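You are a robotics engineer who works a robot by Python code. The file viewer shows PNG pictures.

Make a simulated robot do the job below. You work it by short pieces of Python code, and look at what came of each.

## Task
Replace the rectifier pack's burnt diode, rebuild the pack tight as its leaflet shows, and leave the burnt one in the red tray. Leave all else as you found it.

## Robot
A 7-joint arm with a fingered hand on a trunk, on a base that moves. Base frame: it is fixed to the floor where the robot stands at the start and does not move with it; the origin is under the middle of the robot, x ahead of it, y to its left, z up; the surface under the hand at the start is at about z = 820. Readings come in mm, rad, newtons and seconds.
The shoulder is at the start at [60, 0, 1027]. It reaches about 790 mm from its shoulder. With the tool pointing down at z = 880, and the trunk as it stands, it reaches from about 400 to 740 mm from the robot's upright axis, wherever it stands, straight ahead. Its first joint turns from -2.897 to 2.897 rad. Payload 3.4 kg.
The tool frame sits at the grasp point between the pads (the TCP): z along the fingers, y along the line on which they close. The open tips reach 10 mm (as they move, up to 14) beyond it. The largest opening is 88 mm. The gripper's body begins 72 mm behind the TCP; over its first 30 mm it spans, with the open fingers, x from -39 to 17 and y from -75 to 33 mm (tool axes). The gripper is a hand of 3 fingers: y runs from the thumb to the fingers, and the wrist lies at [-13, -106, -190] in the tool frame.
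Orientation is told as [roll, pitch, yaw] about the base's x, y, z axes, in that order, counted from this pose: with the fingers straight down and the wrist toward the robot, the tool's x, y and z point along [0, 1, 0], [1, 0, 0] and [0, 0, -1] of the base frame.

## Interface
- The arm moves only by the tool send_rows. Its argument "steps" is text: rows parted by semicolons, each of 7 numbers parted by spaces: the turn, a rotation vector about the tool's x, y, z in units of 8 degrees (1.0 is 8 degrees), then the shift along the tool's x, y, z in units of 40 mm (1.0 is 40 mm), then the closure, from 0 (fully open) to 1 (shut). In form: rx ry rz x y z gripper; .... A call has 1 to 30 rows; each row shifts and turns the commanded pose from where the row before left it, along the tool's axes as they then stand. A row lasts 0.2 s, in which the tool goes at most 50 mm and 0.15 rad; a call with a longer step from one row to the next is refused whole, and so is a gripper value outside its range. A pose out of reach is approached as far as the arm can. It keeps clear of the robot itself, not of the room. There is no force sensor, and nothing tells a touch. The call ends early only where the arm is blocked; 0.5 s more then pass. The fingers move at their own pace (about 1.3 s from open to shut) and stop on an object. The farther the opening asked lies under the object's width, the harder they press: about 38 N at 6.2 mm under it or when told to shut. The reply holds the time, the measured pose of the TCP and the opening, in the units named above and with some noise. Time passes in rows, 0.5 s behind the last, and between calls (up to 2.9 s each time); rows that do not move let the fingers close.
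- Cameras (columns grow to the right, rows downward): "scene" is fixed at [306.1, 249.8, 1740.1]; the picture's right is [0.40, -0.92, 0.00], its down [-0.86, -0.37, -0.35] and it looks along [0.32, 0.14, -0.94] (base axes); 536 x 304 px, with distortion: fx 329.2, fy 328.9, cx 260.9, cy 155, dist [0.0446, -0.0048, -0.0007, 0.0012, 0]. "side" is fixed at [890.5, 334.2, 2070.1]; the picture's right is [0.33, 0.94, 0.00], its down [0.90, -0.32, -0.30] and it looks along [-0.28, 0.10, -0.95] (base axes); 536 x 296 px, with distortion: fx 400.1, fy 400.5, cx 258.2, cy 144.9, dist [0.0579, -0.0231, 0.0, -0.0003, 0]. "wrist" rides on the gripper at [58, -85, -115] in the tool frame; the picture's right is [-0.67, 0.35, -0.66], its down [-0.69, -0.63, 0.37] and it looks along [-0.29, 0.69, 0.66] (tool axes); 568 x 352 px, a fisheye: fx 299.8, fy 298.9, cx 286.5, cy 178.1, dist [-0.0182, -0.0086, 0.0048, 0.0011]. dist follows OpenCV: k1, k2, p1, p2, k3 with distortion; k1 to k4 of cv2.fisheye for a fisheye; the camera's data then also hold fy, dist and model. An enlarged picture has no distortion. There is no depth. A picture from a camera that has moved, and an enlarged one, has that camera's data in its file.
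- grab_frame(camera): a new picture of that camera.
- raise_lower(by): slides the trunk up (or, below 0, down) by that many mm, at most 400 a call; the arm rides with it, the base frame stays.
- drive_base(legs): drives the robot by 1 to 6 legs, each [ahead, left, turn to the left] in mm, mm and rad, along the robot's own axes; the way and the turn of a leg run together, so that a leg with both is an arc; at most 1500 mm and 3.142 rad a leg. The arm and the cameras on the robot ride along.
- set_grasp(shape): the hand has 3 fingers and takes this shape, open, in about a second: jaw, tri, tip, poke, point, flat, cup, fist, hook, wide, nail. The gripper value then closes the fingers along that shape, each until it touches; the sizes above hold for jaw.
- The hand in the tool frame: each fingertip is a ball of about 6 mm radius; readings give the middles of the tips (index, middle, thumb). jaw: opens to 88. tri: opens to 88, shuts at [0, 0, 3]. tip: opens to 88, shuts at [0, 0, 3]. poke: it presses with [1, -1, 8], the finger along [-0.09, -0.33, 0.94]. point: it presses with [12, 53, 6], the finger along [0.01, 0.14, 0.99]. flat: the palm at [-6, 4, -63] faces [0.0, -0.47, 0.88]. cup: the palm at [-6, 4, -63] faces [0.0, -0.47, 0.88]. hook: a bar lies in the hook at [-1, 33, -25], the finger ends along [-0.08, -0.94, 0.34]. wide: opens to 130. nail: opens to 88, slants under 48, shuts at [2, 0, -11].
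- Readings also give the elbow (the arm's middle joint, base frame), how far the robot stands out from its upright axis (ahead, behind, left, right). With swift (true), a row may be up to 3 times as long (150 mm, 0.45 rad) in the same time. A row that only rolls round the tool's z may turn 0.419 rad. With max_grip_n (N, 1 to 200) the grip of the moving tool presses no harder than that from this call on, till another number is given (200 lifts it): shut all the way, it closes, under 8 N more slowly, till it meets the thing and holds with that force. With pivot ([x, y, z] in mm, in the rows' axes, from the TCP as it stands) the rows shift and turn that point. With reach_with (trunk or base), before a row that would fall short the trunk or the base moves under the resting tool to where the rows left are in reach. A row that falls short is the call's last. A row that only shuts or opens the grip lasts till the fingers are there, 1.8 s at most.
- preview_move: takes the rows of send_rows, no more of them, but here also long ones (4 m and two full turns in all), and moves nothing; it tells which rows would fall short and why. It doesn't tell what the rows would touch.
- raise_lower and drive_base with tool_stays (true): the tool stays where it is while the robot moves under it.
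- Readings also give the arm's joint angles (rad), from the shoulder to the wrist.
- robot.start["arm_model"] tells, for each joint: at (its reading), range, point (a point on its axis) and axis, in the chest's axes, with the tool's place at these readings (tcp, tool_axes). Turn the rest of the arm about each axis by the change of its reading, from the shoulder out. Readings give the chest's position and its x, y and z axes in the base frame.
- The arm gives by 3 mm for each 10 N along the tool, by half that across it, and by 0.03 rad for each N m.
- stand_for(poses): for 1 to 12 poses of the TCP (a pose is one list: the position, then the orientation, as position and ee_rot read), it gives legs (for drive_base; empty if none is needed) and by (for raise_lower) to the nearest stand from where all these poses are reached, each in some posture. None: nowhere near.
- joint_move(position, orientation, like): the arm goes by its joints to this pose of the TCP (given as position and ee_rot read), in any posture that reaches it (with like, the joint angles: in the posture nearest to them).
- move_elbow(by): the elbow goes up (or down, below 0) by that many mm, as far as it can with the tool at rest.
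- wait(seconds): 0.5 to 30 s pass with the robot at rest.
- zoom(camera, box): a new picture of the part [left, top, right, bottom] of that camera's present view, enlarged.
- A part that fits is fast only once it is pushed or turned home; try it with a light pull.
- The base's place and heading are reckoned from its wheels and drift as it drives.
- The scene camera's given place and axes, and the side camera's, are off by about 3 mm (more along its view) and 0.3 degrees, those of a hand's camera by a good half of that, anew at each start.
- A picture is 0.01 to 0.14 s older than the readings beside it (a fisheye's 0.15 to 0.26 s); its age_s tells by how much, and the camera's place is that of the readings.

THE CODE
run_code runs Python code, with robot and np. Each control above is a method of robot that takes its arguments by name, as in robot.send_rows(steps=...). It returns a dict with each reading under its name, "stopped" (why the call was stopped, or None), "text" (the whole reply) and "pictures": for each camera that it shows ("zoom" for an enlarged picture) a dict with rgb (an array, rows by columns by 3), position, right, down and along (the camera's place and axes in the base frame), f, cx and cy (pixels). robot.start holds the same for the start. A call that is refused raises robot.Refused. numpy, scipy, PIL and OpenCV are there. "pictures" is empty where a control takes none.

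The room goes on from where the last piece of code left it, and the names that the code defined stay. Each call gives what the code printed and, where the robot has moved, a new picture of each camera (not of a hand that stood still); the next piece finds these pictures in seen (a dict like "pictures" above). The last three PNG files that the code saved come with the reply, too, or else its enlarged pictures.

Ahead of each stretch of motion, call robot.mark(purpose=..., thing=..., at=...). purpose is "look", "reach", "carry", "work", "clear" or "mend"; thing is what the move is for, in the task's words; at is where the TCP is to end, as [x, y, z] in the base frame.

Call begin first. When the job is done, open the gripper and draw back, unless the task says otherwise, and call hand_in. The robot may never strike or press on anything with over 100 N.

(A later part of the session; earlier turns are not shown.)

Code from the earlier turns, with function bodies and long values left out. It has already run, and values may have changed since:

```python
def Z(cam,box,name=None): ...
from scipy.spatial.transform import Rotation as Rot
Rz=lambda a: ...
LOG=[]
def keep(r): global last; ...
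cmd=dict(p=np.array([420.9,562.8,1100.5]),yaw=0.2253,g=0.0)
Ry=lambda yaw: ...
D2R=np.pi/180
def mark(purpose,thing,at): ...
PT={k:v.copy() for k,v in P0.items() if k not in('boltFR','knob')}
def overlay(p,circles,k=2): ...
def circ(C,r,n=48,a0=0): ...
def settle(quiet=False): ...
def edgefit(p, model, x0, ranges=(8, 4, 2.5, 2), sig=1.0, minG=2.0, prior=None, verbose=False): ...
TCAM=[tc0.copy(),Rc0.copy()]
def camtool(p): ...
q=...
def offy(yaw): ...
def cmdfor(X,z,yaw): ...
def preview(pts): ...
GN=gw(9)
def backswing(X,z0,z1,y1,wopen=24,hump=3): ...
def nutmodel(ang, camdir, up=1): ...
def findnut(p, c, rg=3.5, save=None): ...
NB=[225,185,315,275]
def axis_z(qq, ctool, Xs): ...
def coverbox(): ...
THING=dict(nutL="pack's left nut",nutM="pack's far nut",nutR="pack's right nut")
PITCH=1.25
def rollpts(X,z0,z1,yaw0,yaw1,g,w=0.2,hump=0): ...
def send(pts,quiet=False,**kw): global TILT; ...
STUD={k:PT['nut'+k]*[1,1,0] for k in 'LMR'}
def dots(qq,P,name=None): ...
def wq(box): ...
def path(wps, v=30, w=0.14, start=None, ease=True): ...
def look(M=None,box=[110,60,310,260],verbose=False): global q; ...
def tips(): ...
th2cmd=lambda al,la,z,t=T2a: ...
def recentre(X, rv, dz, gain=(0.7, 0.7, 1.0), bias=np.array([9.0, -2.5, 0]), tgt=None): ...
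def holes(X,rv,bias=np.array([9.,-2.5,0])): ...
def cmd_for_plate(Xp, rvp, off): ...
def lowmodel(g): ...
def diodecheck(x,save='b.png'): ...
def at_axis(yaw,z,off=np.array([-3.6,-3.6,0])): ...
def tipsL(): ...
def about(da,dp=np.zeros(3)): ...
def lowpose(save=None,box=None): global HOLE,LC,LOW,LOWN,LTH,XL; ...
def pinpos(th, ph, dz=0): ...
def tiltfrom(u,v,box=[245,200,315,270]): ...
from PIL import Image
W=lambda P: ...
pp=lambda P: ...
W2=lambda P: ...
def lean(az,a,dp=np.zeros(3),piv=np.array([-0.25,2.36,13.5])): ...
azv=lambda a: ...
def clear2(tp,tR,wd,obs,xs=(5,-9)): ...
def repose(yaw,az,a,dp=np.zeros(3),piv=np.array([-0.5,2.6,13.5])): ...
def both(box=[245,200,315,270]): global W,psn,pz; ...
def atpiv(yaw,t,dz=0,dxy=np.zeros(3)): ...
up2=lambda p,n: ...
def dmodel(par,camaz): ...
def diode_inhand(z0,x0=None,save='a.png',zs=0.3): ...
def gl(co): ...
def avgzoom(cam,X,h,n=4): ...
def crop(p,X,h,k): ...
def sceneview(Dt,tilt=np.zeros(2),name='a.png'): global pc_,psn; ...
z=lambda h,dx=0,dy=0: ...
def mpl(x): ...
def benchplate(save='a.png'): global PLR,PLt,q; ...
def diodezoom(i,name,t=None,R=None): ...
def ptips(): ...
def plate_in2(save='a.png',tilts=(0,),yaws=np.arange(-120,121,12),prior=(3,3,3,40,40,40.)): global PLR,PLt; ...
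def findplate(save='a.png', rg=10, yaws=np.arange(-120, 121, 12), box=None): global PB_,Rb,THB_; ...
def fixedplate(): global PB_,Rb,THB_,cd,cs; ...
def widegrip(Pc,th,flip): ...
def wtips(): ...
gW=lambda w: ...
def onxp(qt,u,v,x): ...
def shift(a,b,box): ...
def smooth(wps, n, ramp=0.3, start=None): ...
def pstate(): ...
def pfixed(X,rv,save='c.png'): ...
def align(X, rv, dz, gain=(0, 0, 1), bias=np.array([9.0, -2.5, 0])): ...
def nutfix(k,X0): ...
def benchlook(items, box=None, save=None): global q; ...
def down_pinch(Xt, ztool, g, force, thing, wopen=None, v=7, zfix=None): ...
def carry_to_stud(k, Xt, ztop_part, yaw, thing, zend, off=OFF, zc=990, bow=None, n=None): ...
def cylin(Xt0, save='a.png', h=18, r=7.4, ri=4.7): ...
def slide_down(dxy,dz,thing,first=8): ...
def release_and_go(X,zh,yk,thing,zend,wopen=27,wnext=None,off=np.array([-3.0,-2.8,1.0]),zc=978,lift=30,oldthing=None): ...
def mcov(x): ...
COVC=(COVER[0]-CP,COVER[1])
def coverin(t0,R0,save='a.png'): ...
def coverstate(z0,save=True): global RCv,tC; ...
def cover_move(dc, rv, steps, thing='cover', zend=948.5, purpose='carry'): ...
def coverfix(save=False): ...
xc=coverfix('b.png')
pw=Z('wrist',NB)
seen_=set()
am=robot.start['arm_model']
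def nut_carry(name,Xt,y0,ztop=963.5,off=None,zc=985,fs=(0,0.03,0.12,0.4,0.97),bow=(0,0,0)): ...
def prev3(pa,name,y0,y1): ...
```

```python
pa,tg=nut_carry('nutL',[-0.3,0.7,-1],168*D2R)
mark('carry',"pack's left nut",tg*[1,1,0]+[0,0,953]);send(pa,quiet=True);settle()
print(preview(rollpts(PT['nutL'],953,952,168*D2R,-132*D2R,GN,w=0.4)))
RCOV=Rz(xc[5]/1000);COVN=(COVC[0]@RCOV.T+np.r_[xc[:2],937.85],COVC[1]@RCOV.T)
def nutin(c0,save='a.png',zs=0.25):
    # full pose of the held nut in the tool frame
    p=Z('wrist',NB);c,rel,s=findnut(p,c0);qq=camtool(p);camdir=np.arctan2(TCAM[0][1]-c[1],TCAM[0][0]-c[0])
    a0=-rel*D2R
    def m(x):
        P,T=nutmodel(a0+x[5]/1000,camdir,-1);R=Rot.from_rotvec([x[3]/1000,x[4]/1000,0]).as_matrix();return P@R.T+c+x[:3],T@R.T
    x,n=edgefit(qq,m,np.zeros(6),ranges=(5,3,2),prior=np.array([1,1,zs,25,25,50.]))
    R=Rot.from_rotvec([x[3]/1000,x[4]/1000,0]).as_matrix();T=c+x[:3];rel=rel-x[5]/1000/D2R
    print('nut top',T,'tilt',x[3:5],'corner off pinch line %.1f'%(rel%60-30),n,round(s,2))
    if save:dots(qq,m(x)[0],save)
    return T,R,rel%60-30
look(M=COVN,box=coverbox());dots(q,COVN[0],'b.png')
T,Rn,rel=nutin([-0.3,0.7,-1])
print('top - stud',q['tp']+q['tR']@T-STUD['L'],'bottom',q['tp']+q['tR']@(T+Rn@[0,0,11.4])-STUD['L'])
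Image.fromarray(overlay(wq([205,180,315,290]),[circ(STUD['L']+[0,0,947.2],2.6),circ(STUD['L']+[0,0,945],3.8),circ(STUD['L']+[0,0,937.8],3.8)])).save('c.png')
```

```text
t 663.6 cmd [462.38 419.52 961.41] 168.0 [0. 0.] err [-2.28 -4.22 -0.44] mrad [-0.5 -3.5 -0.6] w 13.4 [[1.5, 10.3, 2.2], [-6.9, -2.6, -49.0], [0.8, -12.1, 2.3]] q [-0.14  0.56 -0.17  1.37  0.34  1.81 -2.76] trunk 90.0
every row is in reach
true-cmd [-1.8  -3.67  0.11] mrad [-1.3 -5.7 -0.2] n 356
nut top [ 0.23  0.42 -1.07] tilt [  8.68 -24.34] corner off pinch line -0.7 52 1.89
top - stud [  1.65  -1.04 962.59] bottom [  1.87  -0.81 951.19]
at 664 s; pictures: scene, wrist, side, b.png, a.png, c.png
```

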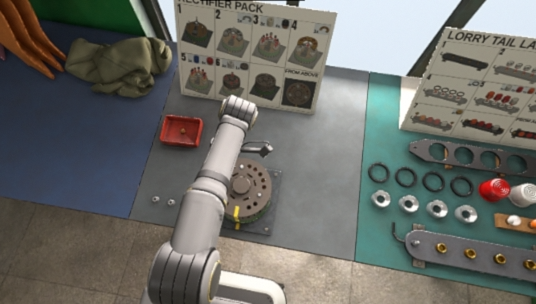

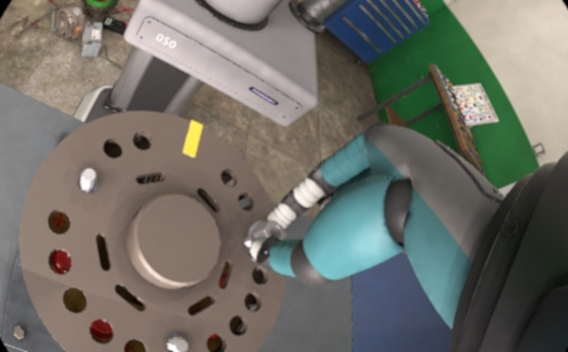

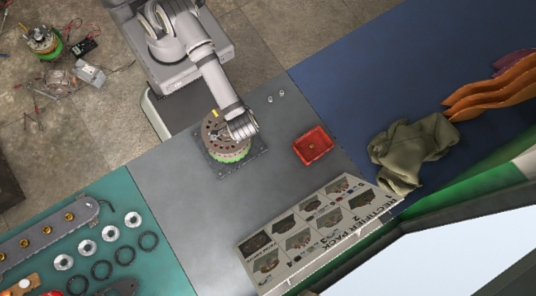

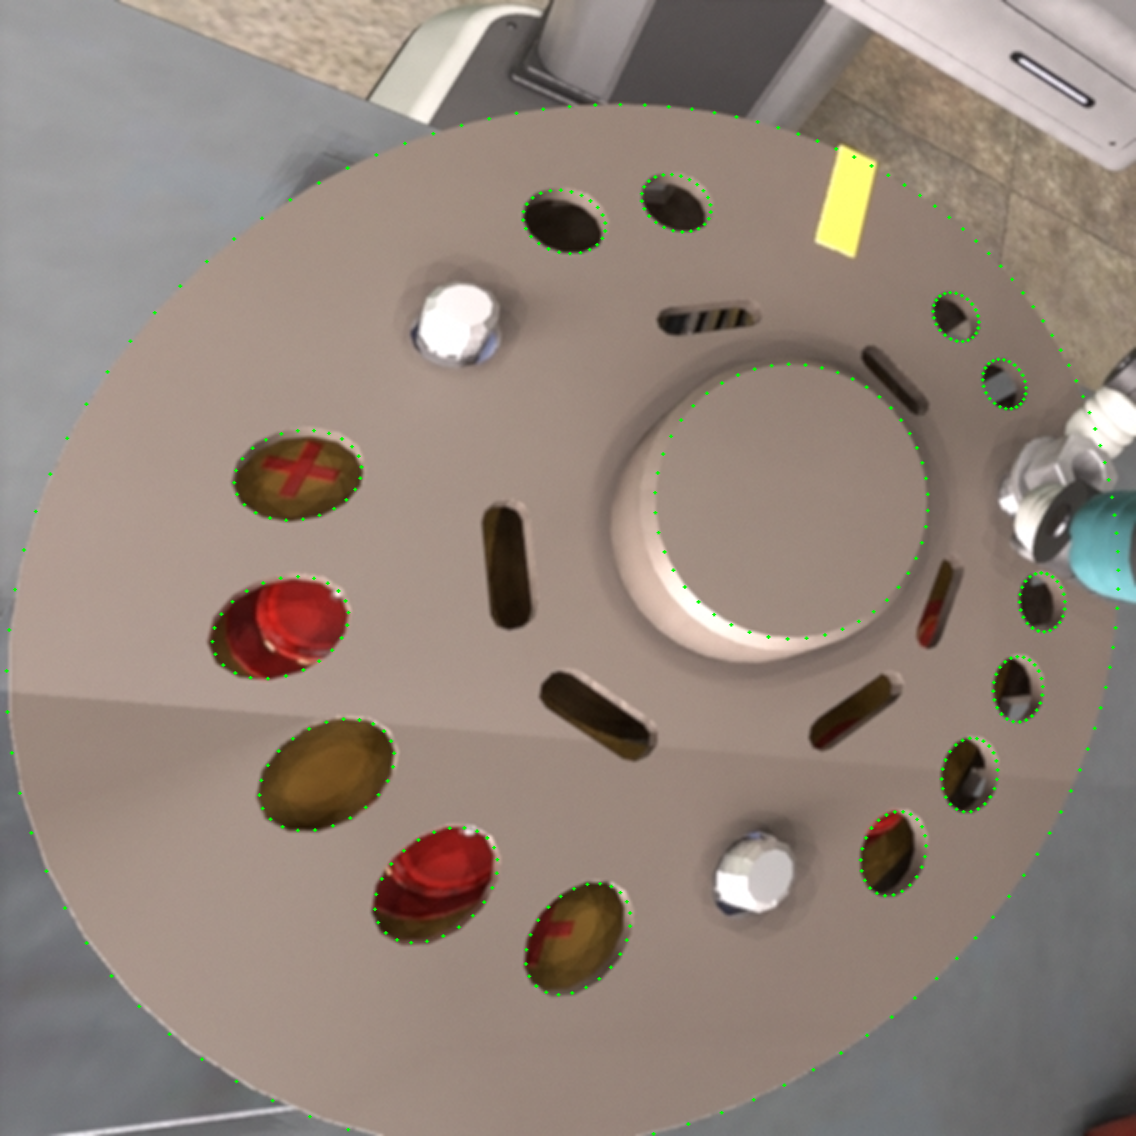

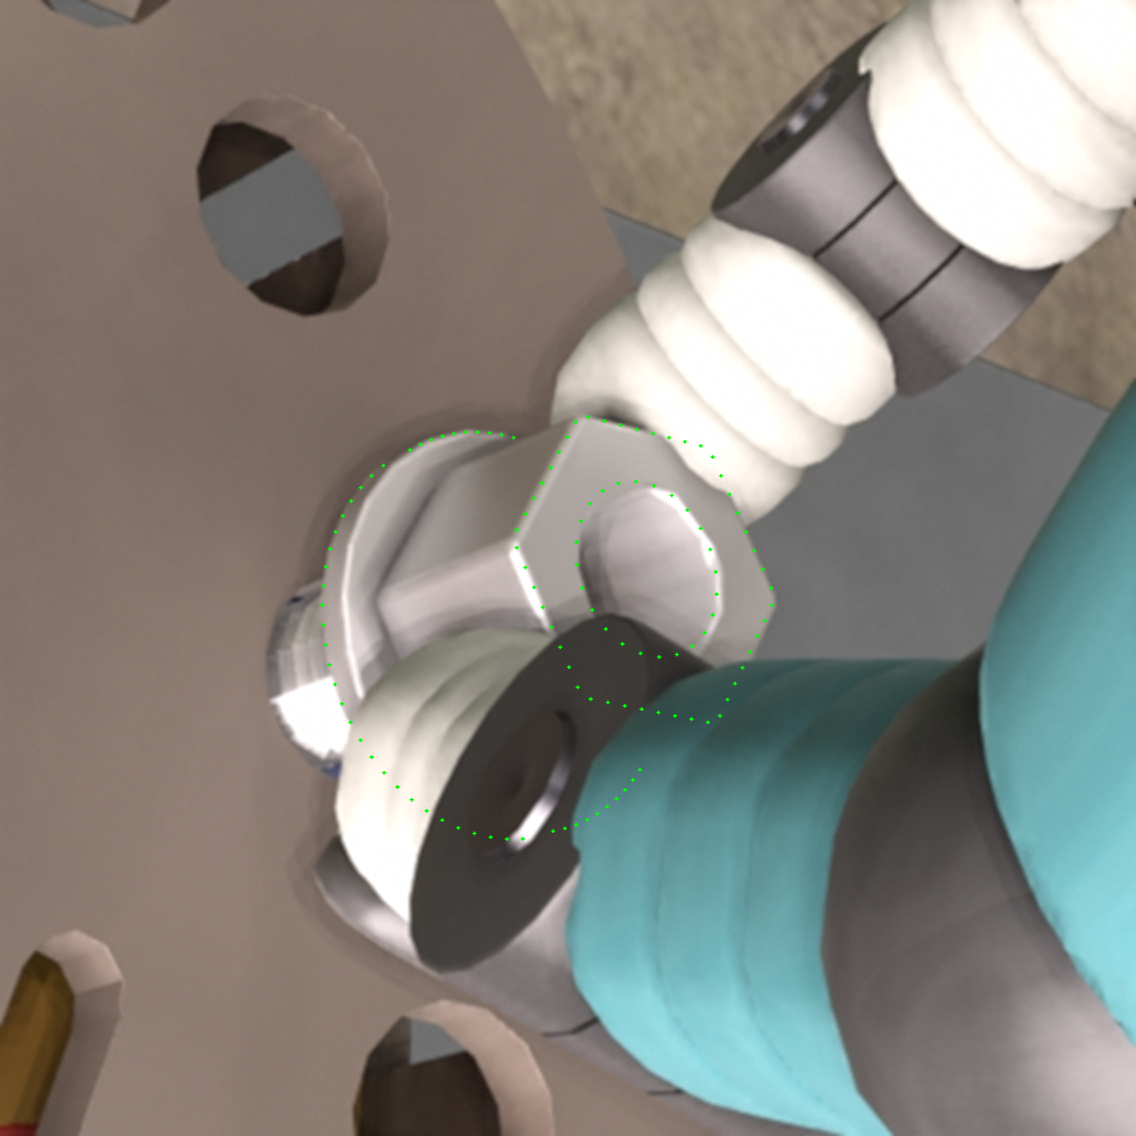

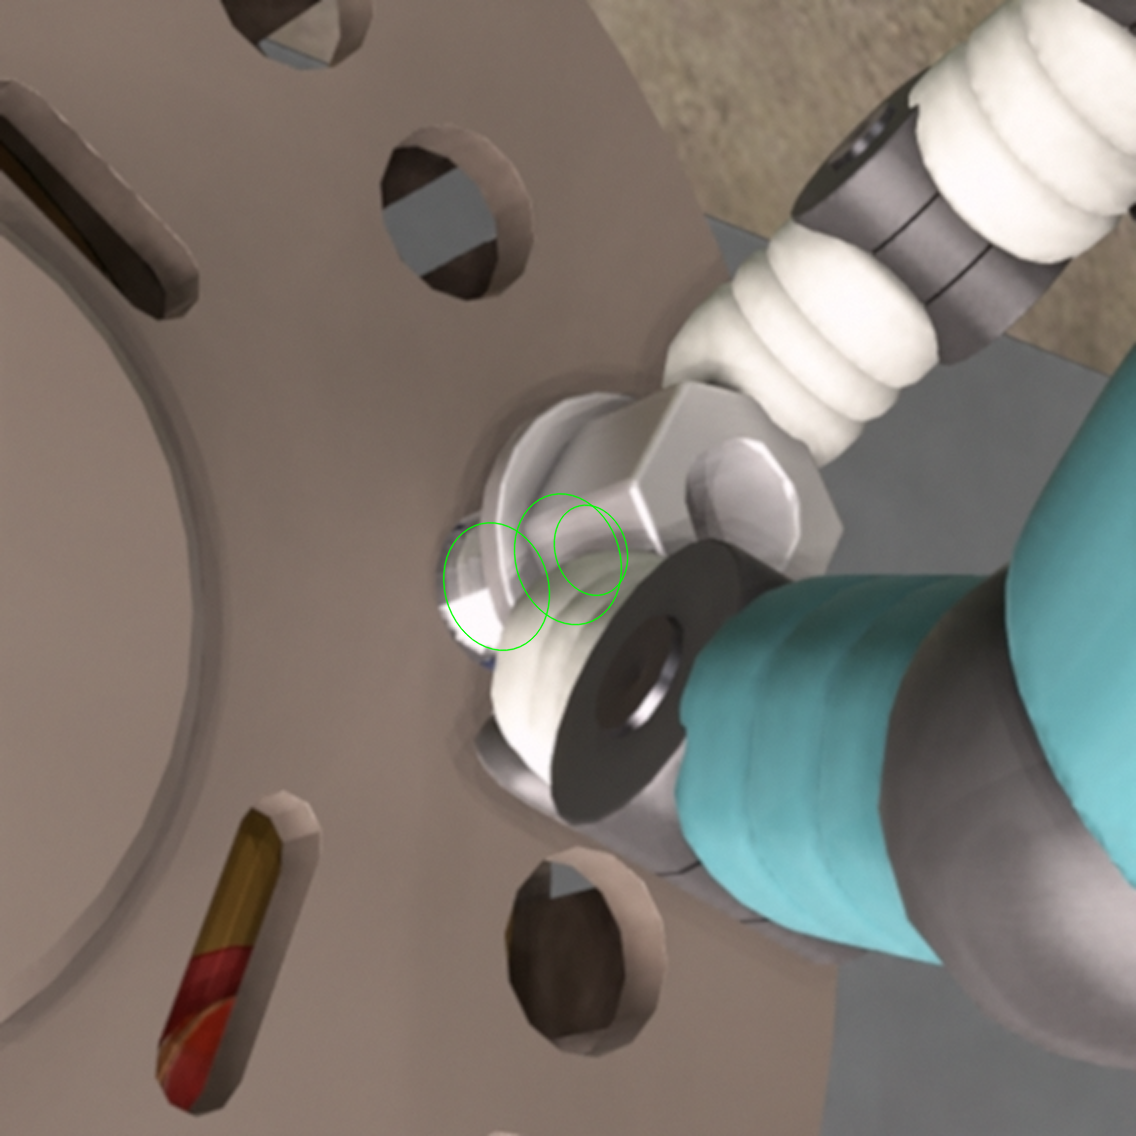

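```python
def nutstate(k,save='a.png'):
    global T,Rn,rel
    look(M=COVN,box=coverbox());T,Rn,rel=nutin(T,save=save)
    a=q['tp']+q['tR']@T-STUD[k];b=q['tp']+q['tR']@(T+Rn@[0,0,11.4])-STUD[k]
    z,side=axis_z(q,T,STUD[k]);print('top - stud',a,'bottom',b,'| top by axis %.2f side %.2f'%(z,side));return a,b,z
p0=cmd['p'].copy();d=np.array([-1.65,0.9,0]);y=cmd['yaw']
mark('carry',"pack's left nut",p0+d+[0,0,-9])
send([(p0+0.6*d+[0,0,-0.6],y,GN),(p0+d+[0,0,-1.8],y,GN),(p0+d+[0,0,-3],y,GN)],quiet=True);settle()
a,b,z=nutstate('L')
```

```text
t 665.1 cmd [460.73 420.42 958.41] 168.0 [0. 0.] err [-2.56 -3.52  1.79] mrad [-0.9 -1.2 -1. ] w 13.4 [[1.5, 10.3, 2.2], [-6.9, -2.6, -49.0], [0.8, -12.1, 2.3]] q [-0.14  0.56 -0.17  1.39  0.34  1.8  -2.76] trunk 90.0
true-cmd [-1.52 -3.88  0.13] mrad [-0.8 -7.1 -0.6] n 350
nut top [ 0.35  0.16 -1.4 ] tilt [  8.02 -21.46] corner off pinch line -1.9 54 1.93
top - stud [  0.51  -0.53 959.94] bottom [  0.73  -0.32 948.54] | top by axis 959.13 side -0.01
at 665 s; pictures: scene, wrist, side, a.png
```

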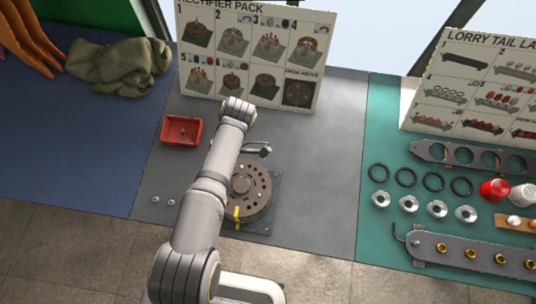

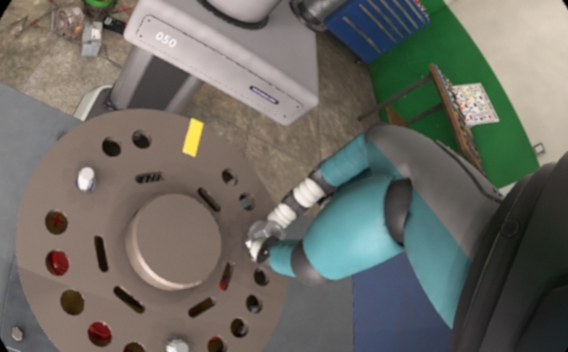

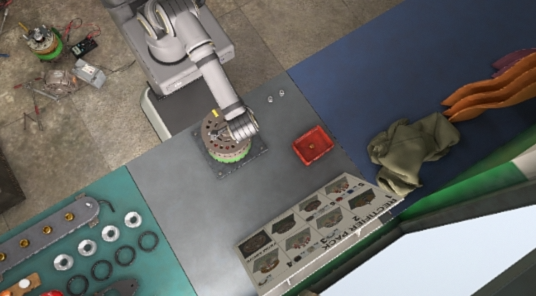

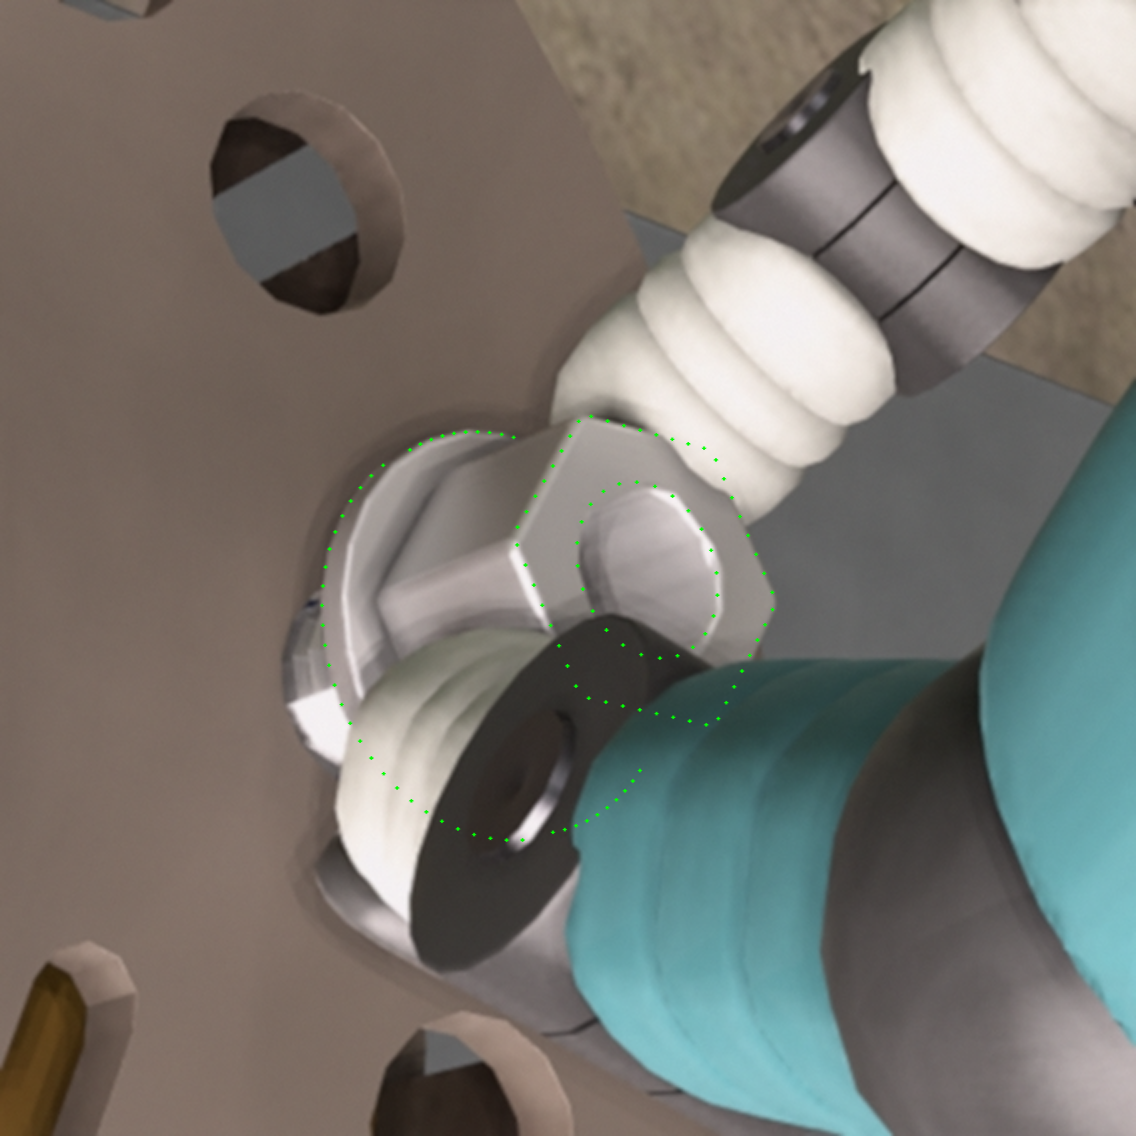

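```python
p0=cmd['p'].copy();d=np.array([-0.35,0.25,0]);y=cmd['yaw']
send([(p0+d+[0,0,-dz],y,GN) for dz in (1.0,2.4,3.9,5.3,6.4)],quiet=True);settle()
a,b,z=nutstate('L')
```

```text
t 666.8 cmd [460.38 420.67 952.01] 168.0 [0. 0.] err [-1.32 -3.36  0.46] mrad [-0.4 -0.9 -0.2] w 13.4 [[1.2, 9.7, 3.0], [-6.9, -2.6, -49.0], [1.3, -10.8, 2.0]] q [-0.14  0.57 -0.17  1.4   0.34  1.78 -2.76] trunk 90.0
true-cmd [-1.52 -3.47  1.12] mrad [ 0.2 -5.4 -0.8] n 329
nut top [ 1.01 -0.41 -2.39] tilt [ 0.43 -9.74] corner off pinch line -1.7 54 2.09
top - stud [  0.57  -0.63 955.53] bottom [  0.66  -0.52 944.13] | top by axis 954.58 side 0.02
at 667 s; pictures: scene, wrist, side, a.png
```

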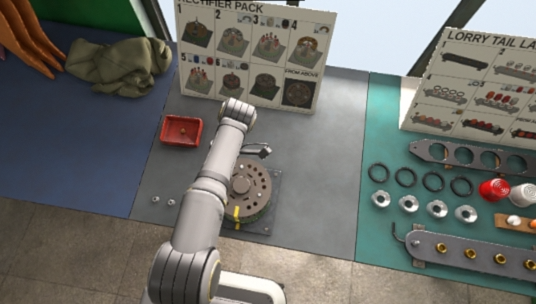

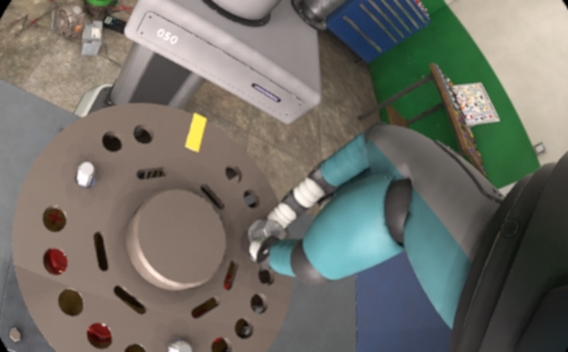

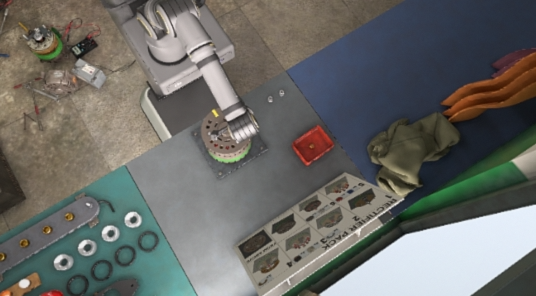

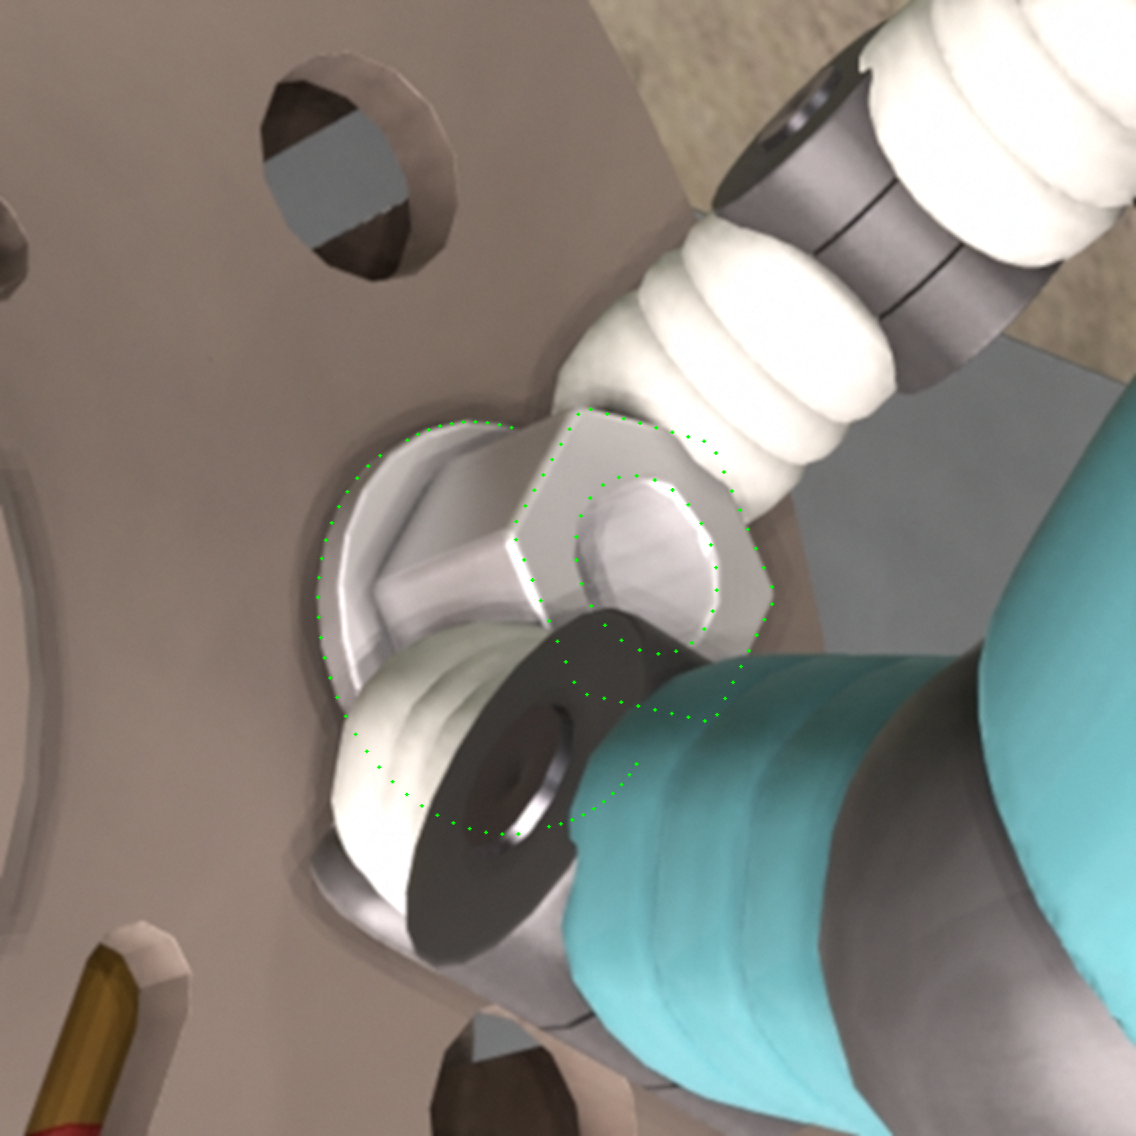

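```python
def nutmeas(k,ztop,save='a.png'):
    look(M=COVN,box=coverbox());p=Z('wrist',NB);c,rel,s=findnut(p,[0.3,0.5,q['tp'][2]-ztop],rg=3.5,save=save)
    z,side=axis_z(q,c,STUD[k]);co=rel%60-30
    ca=(cmd['yaw']/D2R+co)%60
    print('  nut in tool',c,'corner off line %.1f, corner at %.1f, score %.2f | top by axis %.2f (expected %.2f) side %.2f'%(co,ca,s,z,ztop,side))
    return c,co,z
def turn_on(name,y1,z1,force=8,pre=[],w=0.22,start=None):
    X=PT[name];y0=cmd['yaw'];c0=cmd['p'].copy() if start is None else start;z0=c0[2]+offy(y0)[2]
    p1=rollpts(X,z0,z1,y0,y1,GN,w=w);d0=c0-cmdfor(X,z0,y0)
    p1=[(p+d0*max(0,1-(i+1)/12),y,g) for i,(p,y,g) in enumerate(p1)]
    mark('work',THING[name],p1[-1][0]);send(pre+p1,quiet=True,max_grip_n=force);settle()
turn_on('nutL',-132*D2R,950.3)
c,co,z=nutmeas('L',953.0)
```

```text
t 673.3 cmd [460.57 419.16 951.03] -132.0 [0. 0.] err [-2.34 -2.35  0.51] mrad [-3.2 -6.   3. ] w 11.4 [[0.4, 8.8, 3.0], [-6.9, -2.6, -49.0], [0.7, -11.4, 2.2]] q [ 0.08  0.57  0.47  1.45 -0.39  1.81  2.96] trunk 90.0
true-cmd [-2.39 -1.87  0.64] mrad [ 0.8 -6.8  4.2] n 315
  nut in tool [ 0.14  0.38 -1.34] corner off line 11.2, corner at 59.2, score 2.34 | top by axis 953.43 (expected 953.00) side -0.27
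at 673 s; pictures: scene, wrist, side, a.png
```

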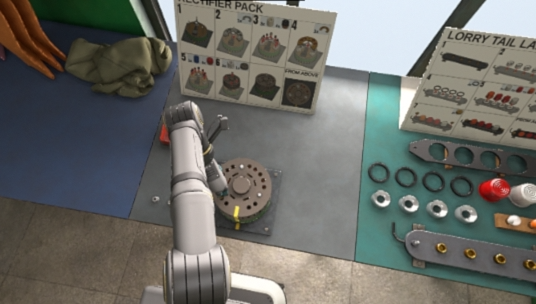

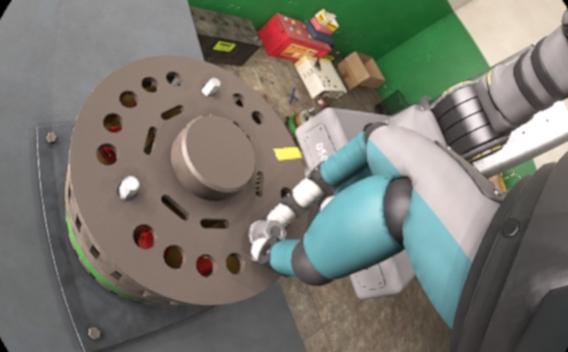

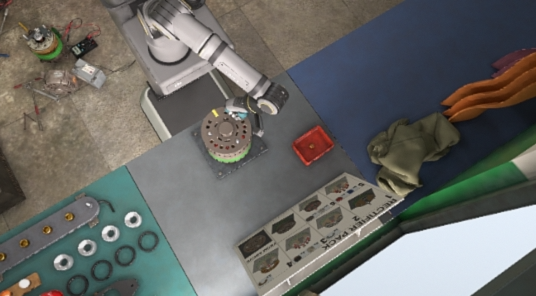

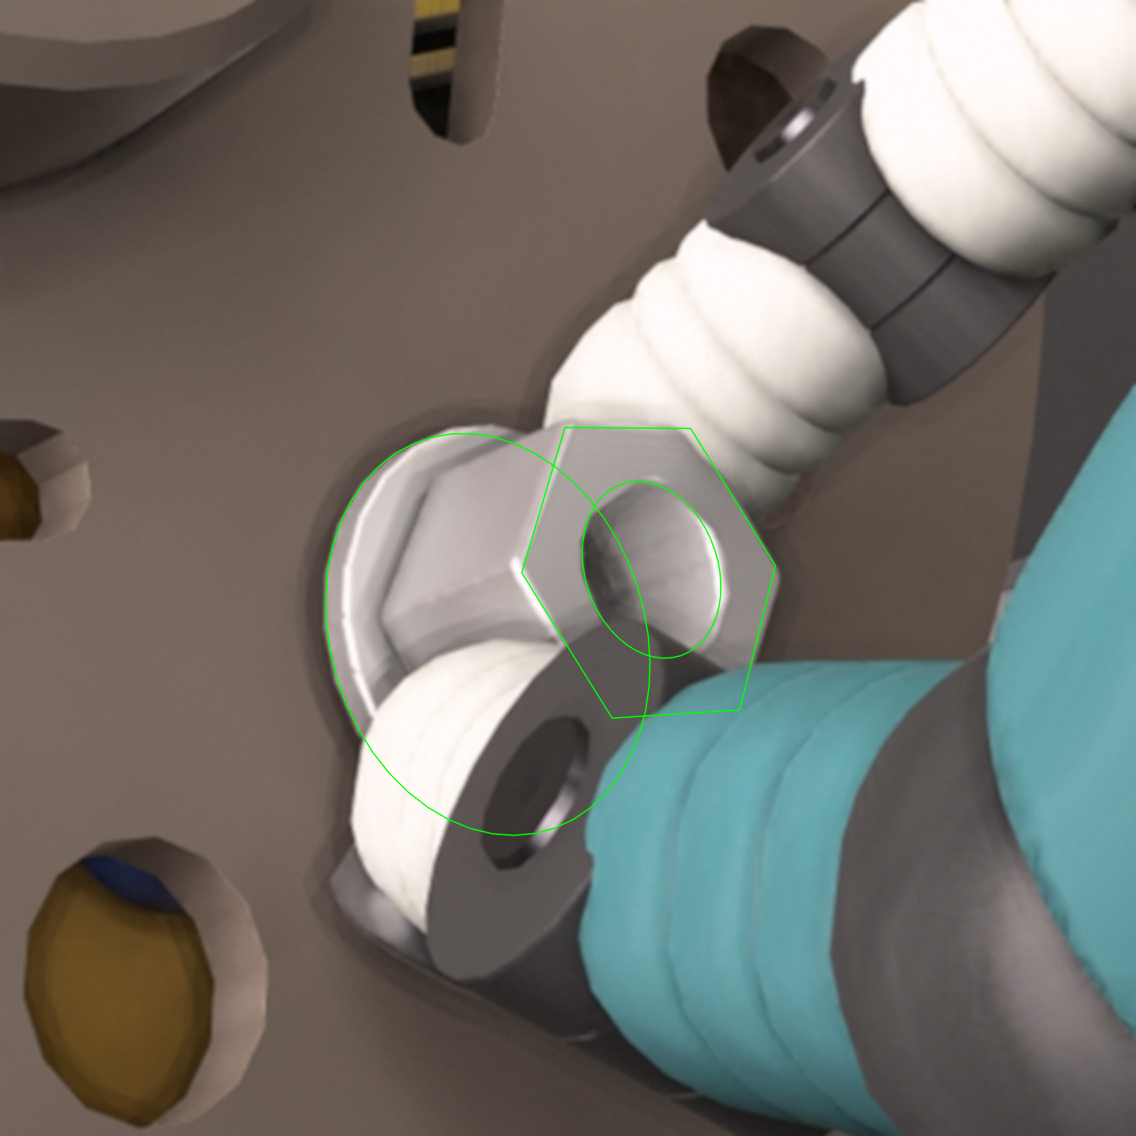

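```python
def swing_back(name,ztop,y0,d=np.zeros(3)):
    X=PT[name];z0=cmd['p'][2]+offy(cmd['yaw'])[2]
    pb=backswing(X,z0,ztop-2.2,y0,hump=max(0,954.5-ztop));n=len(pb)
    pb=[(p+d*np.clip((i-(n-7))/6,0,1),y,g) for i,(p,y,g) in enumerate(pb)]
    mark('work',THING[name],pb[-1][0]);return pb
send(swing_back('nutL',953.3,168*D2R,np.array([-0.7,1.2,0])),quiet=True);settle()
c,co,z=nutmeas('L',953.3)
```

```text
t 678.8 cmd [460.39 420.49 951.61] 168.0 [0. 0.] err [-2.7  -2.77 -1.14] mrad [0.  0.2 0.4] w 26.0 [[0.4, 18.6, 2.9], [-7.9, -3.1, -39.5], [0.1, -18.5, 2.3]] q [-0.3   0.6  -0.39  1.4   0.43  1.81 -2.84] trunk 90.0
true-cmd [-2.3  -3.44 -1.67] mrad [ 1.4 -1.7  0.8] n 302
  nut in tool [ 0.04 -0.17 -3.36] corner off line 8.0, corner at 56.0, score 3.01 | top by axis 953.63 (expected 953.30) side 0.01
at 679 s; pictures: scene, wrist, side, a.png
```

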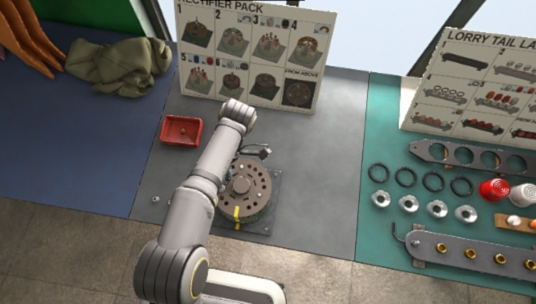

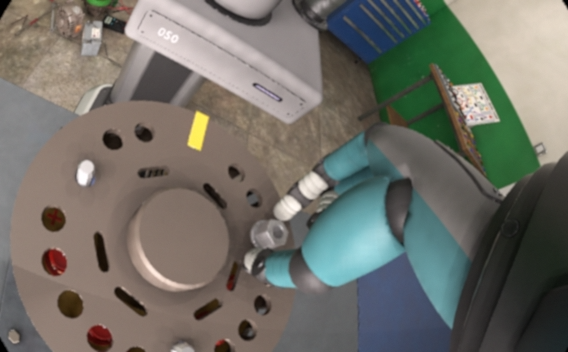

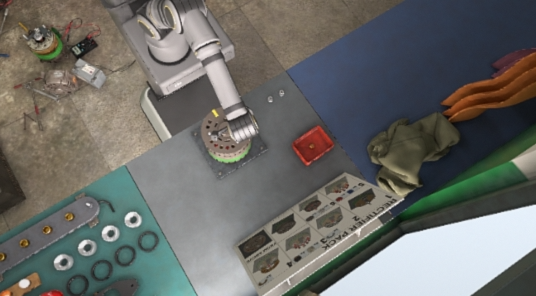

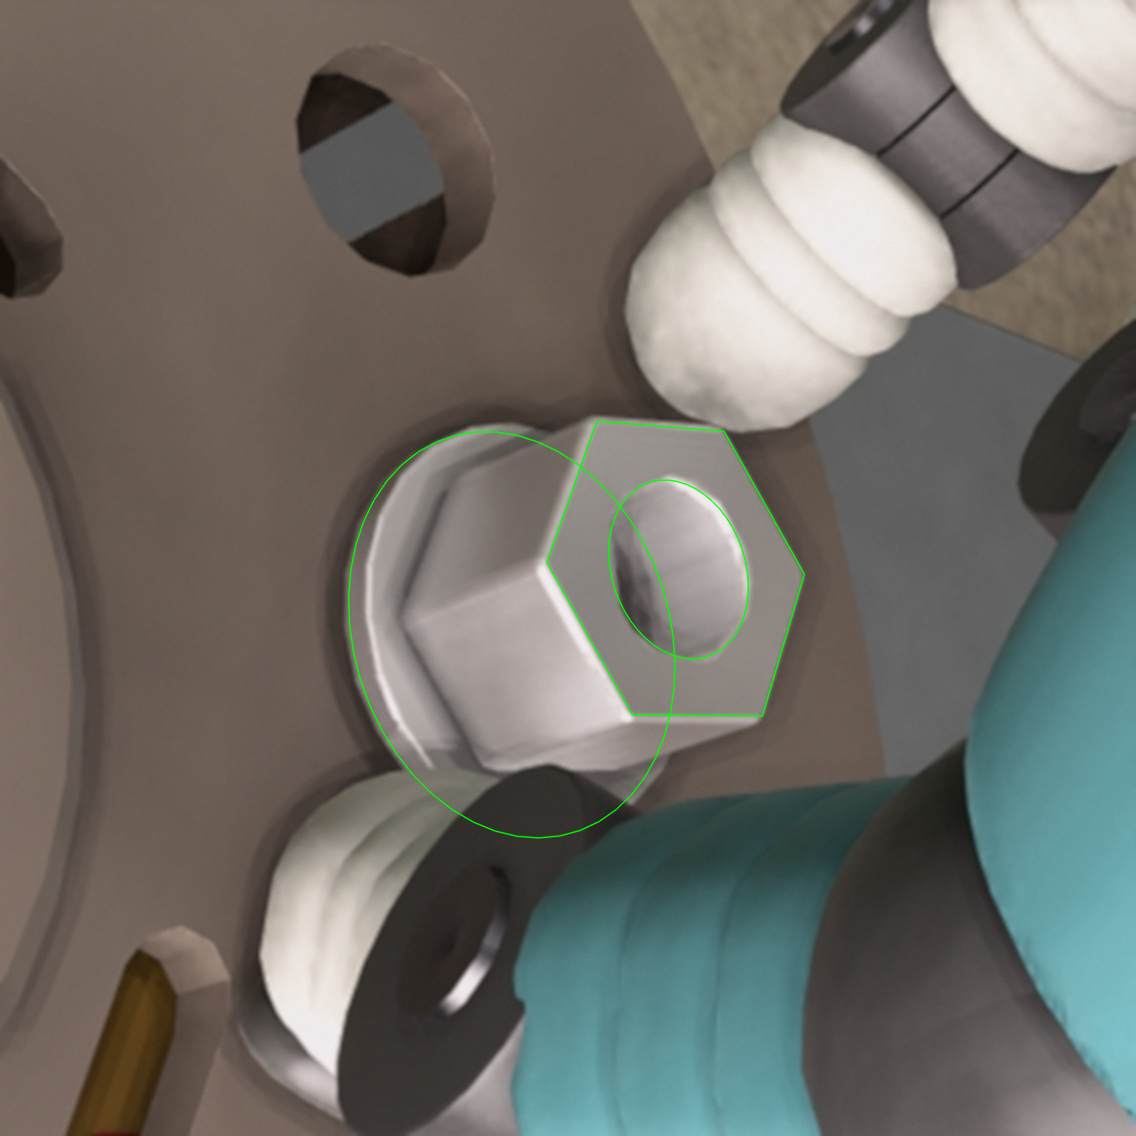

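```python
def regrip_turn(name,c,ztop,y1,force=8,ztool=-1.3,w=0.22):
    y=cmd['yaw'];c0=cmd['p']+Ry(y)@(np.array(c)-[0.3,0.5,ztool])
    adv=PITCH*(y-y1)/(2*np.pi)
    turn_on(name,y1,ztop-adv-2.2,force=force,pre=[(c0,y,cmd['g']),(c0,y,GN)],start=c0,w=w)
    return ztop-adv,c0
zt,c0=regrip_turn('nutL',[0.2,-0.35,-3.6],953.55,-132*D2R);print(c0,c0-cmdfor(PT['nutL'],953.55-2.2,168*D2R))
c,co,z=nutmeas('L',zt,save='b.png')
dL=c0-cmdfor(PT['nutL'],953.55-2.2,168*D2R);dL[2]=1.6
assert abs(z-zt)<0.7
send(swing_back('nutL',zt,168*D2R,dL),quiet=True);settle()
c,co,z=nutmeas('L',zt)
```

```text
t 686.0 cmd [460.57 419.16 951.03] -132.0 [0. 0.] err [-3.05 -2.2  -0.02] mrad [-2.2 -6.1 -1.3] w 14.0 [[1.7, 9.3, 1.8], [-7.8, -2.3, -50.2], [-0.7, -10.9, 1.5]] q [ 0.03  0.56  0.38  1.46 -0.36  1.8   2.93] trunk 90.0
[461.24 420.41 953.91] [0.15 1.12 2.05]
true-cmd [-2.36 -1.75  0.61] mrad [ 0.6 -8.8 -1.2] n 305
  nut in tool [ 0.37  0.1  -0.86] corner off line 14.7, corner at 2.7, score 2.56 | top by axis 952.48 (expected 952.51) side -0.33
t 691.3 cmd [461.24 420.41 952.42] 168.0 [0. 0.] err [-3.87 -3.    0.09] mrad [-0.4 -0.3 -0. ] w 21.4 [[-0.4, 18.1, 4.3], [-7.9, -2.7, -39.9], [-0.6, -18.2, 3.3]] q [-0.31  0.6  -0.41  1.4   0.43  1.81 -2.84] trunk 90.0
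true-cmd [-2.63 -3.12 -0.16] mrad [ 0.7 -4.6 -0.5] n 312
  nut in tool [ 0.53  0.14 -0.24] corner off line 12.4, corner at 0.4, score 3.12 | top by axis 952.62 (expected 952.51) side 0.05
at 691 s; pictures: scene, wrist, side, b.png, a.png
```

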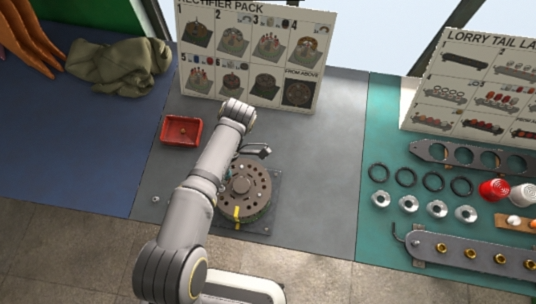

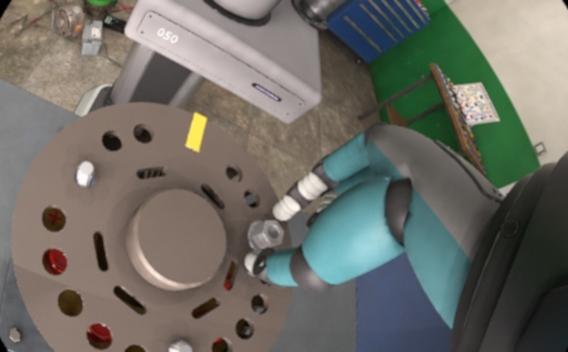

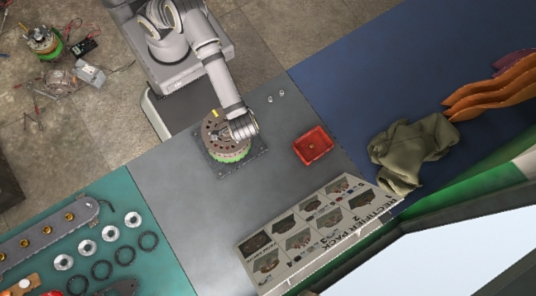

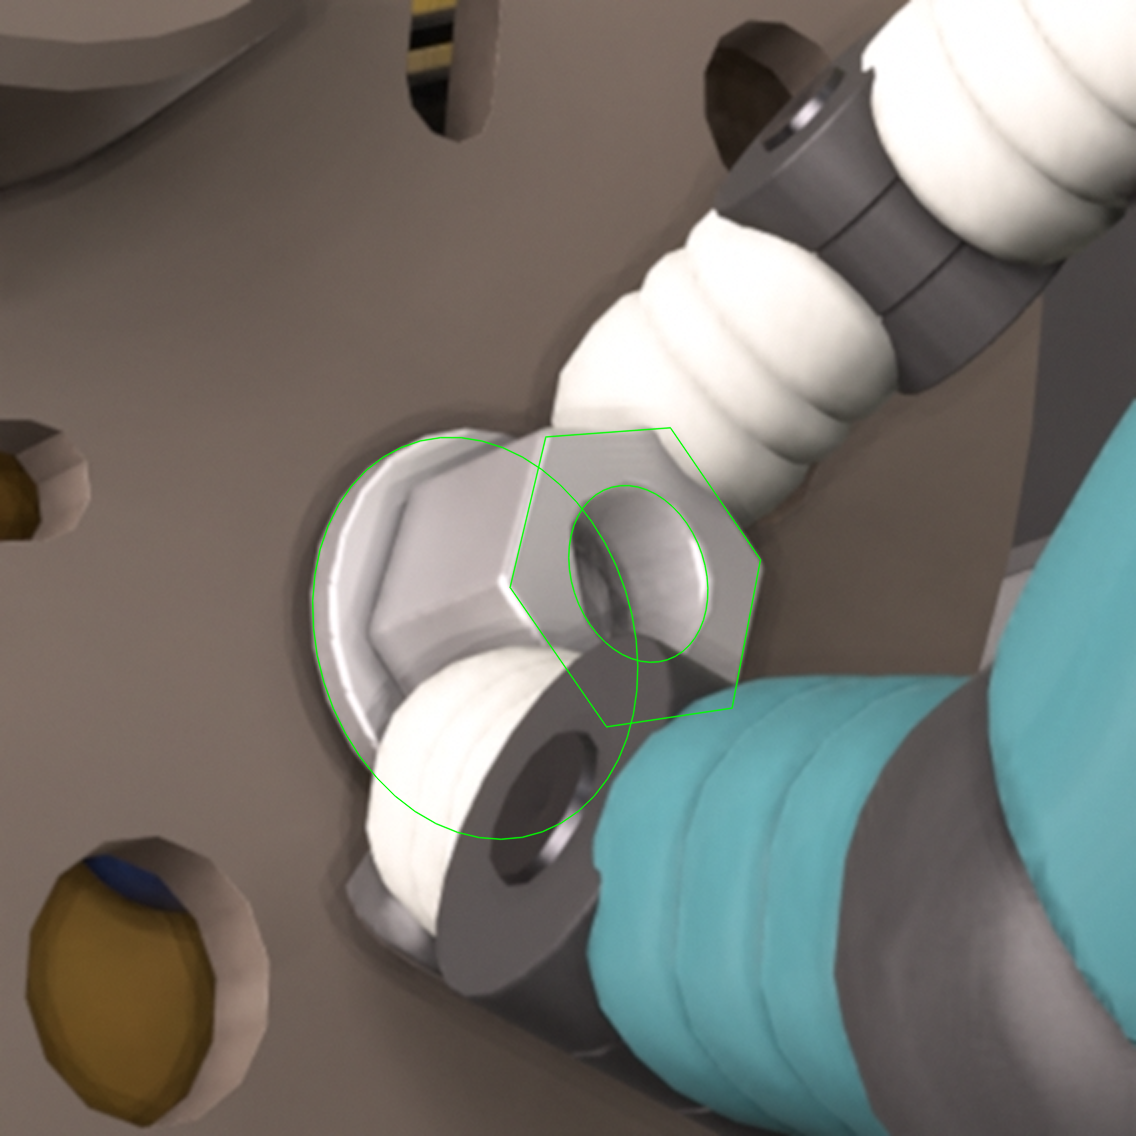

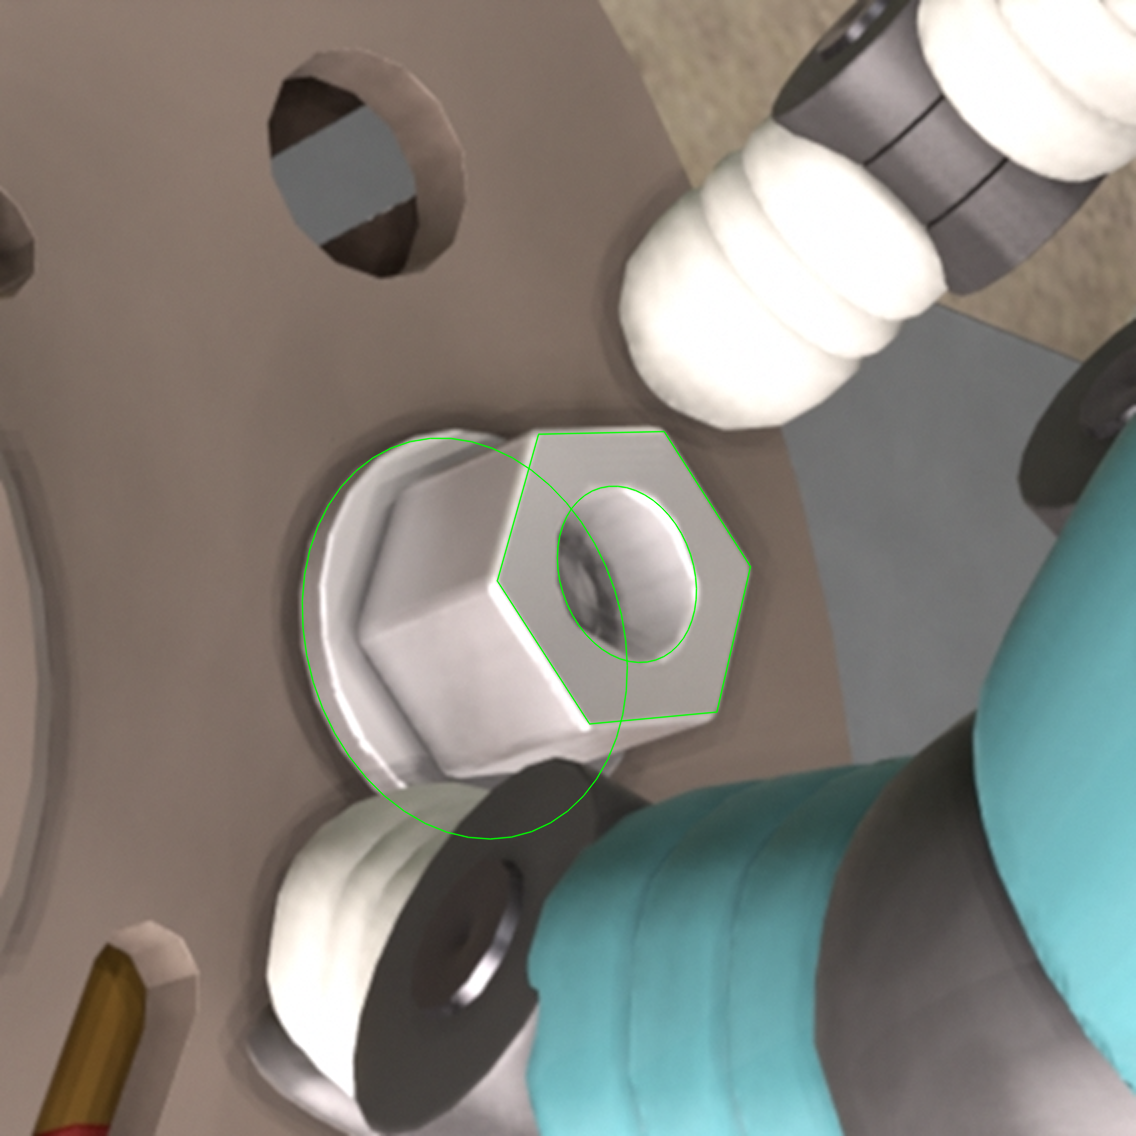

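```python
zt,c0=regrip_turn('nutL',[0.55,0.1,-0.35],952.55,-132*D2R,ztool=-1.0)
c,co,z=nutmeas('L',zt,save='b.png');assert abs(z-zt)<0.7
def full_stroke(name,zt,y0,y1,d,force=8,w=0.22):
    pb=swing_back(name,zt,y0,d);send(pb,quiet=True)
    c0=cmd['p'].copy();adv=PITCH*(y0-y1)/(2*np.pi)
    turn_on(name,y1,zt-adv-2.2,force=force,pre=[(c0,y0,cmd['g']),(c0,y0,GN)],start=c0,w=w);return zt-adv
dL=np.array([0.4,0.85,1.0])
zt=full_stroke('nutL',zt,168*D2R,-132*D2R,dL)
c,co,z=nutmeas('L',zt)
```

```text
t 698.0 cmd [460.57 419.16 950.03] -132.0 [0. 0.] err [-3.38 -2.27  0.11] mrad [ 2.5  4.5 -1.1] w 11.5 [[1.3, 10.0, 2.7], [-6.7, -2.1, -49.5], [0.5, -11.0, 1.4]] q [ 0.04  0.57  0.4   1.45 -0.36  1.8   2.93] trunk 90.0
true-cmd [-2.05 -1.73  0.03] mrad [ 5.   2.2 -0.6] n 316
  nut in tool [ 0.18  0.41 -1.44] corner off line 14.9, corner at 2.9, score 2.44 | top by axis 951.53 (expected 951.51) side -0.25
t 709.6 cmd [460.57 419.16 948.99] -132.0 [0. 0.] err [-3.75 -4.3  -0.78] mrad [-4.  -3.4  3.8] w 10.4 [[0.7, 8.4, 3.2], [-6.4, -2.0, -47.2], [-0.1, -12.6, 1.9]] q [ 0.03  0.56  0.39  1.46 -0.36  1.8   2.93] trunk 90.0
true-cmd [-3.12 -2.18  0.01] mrad [-0.  -3.9  3.6] n 317
  nut in tool [ 0.67 -0.79 -1.47] corner off line 10.2, corner at 58.2, score 2.47 | top by axis 950.36 (expected 950.47) side -0.36
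at 710 s; pictures: scene, wrist, side, b.png, a.png
```

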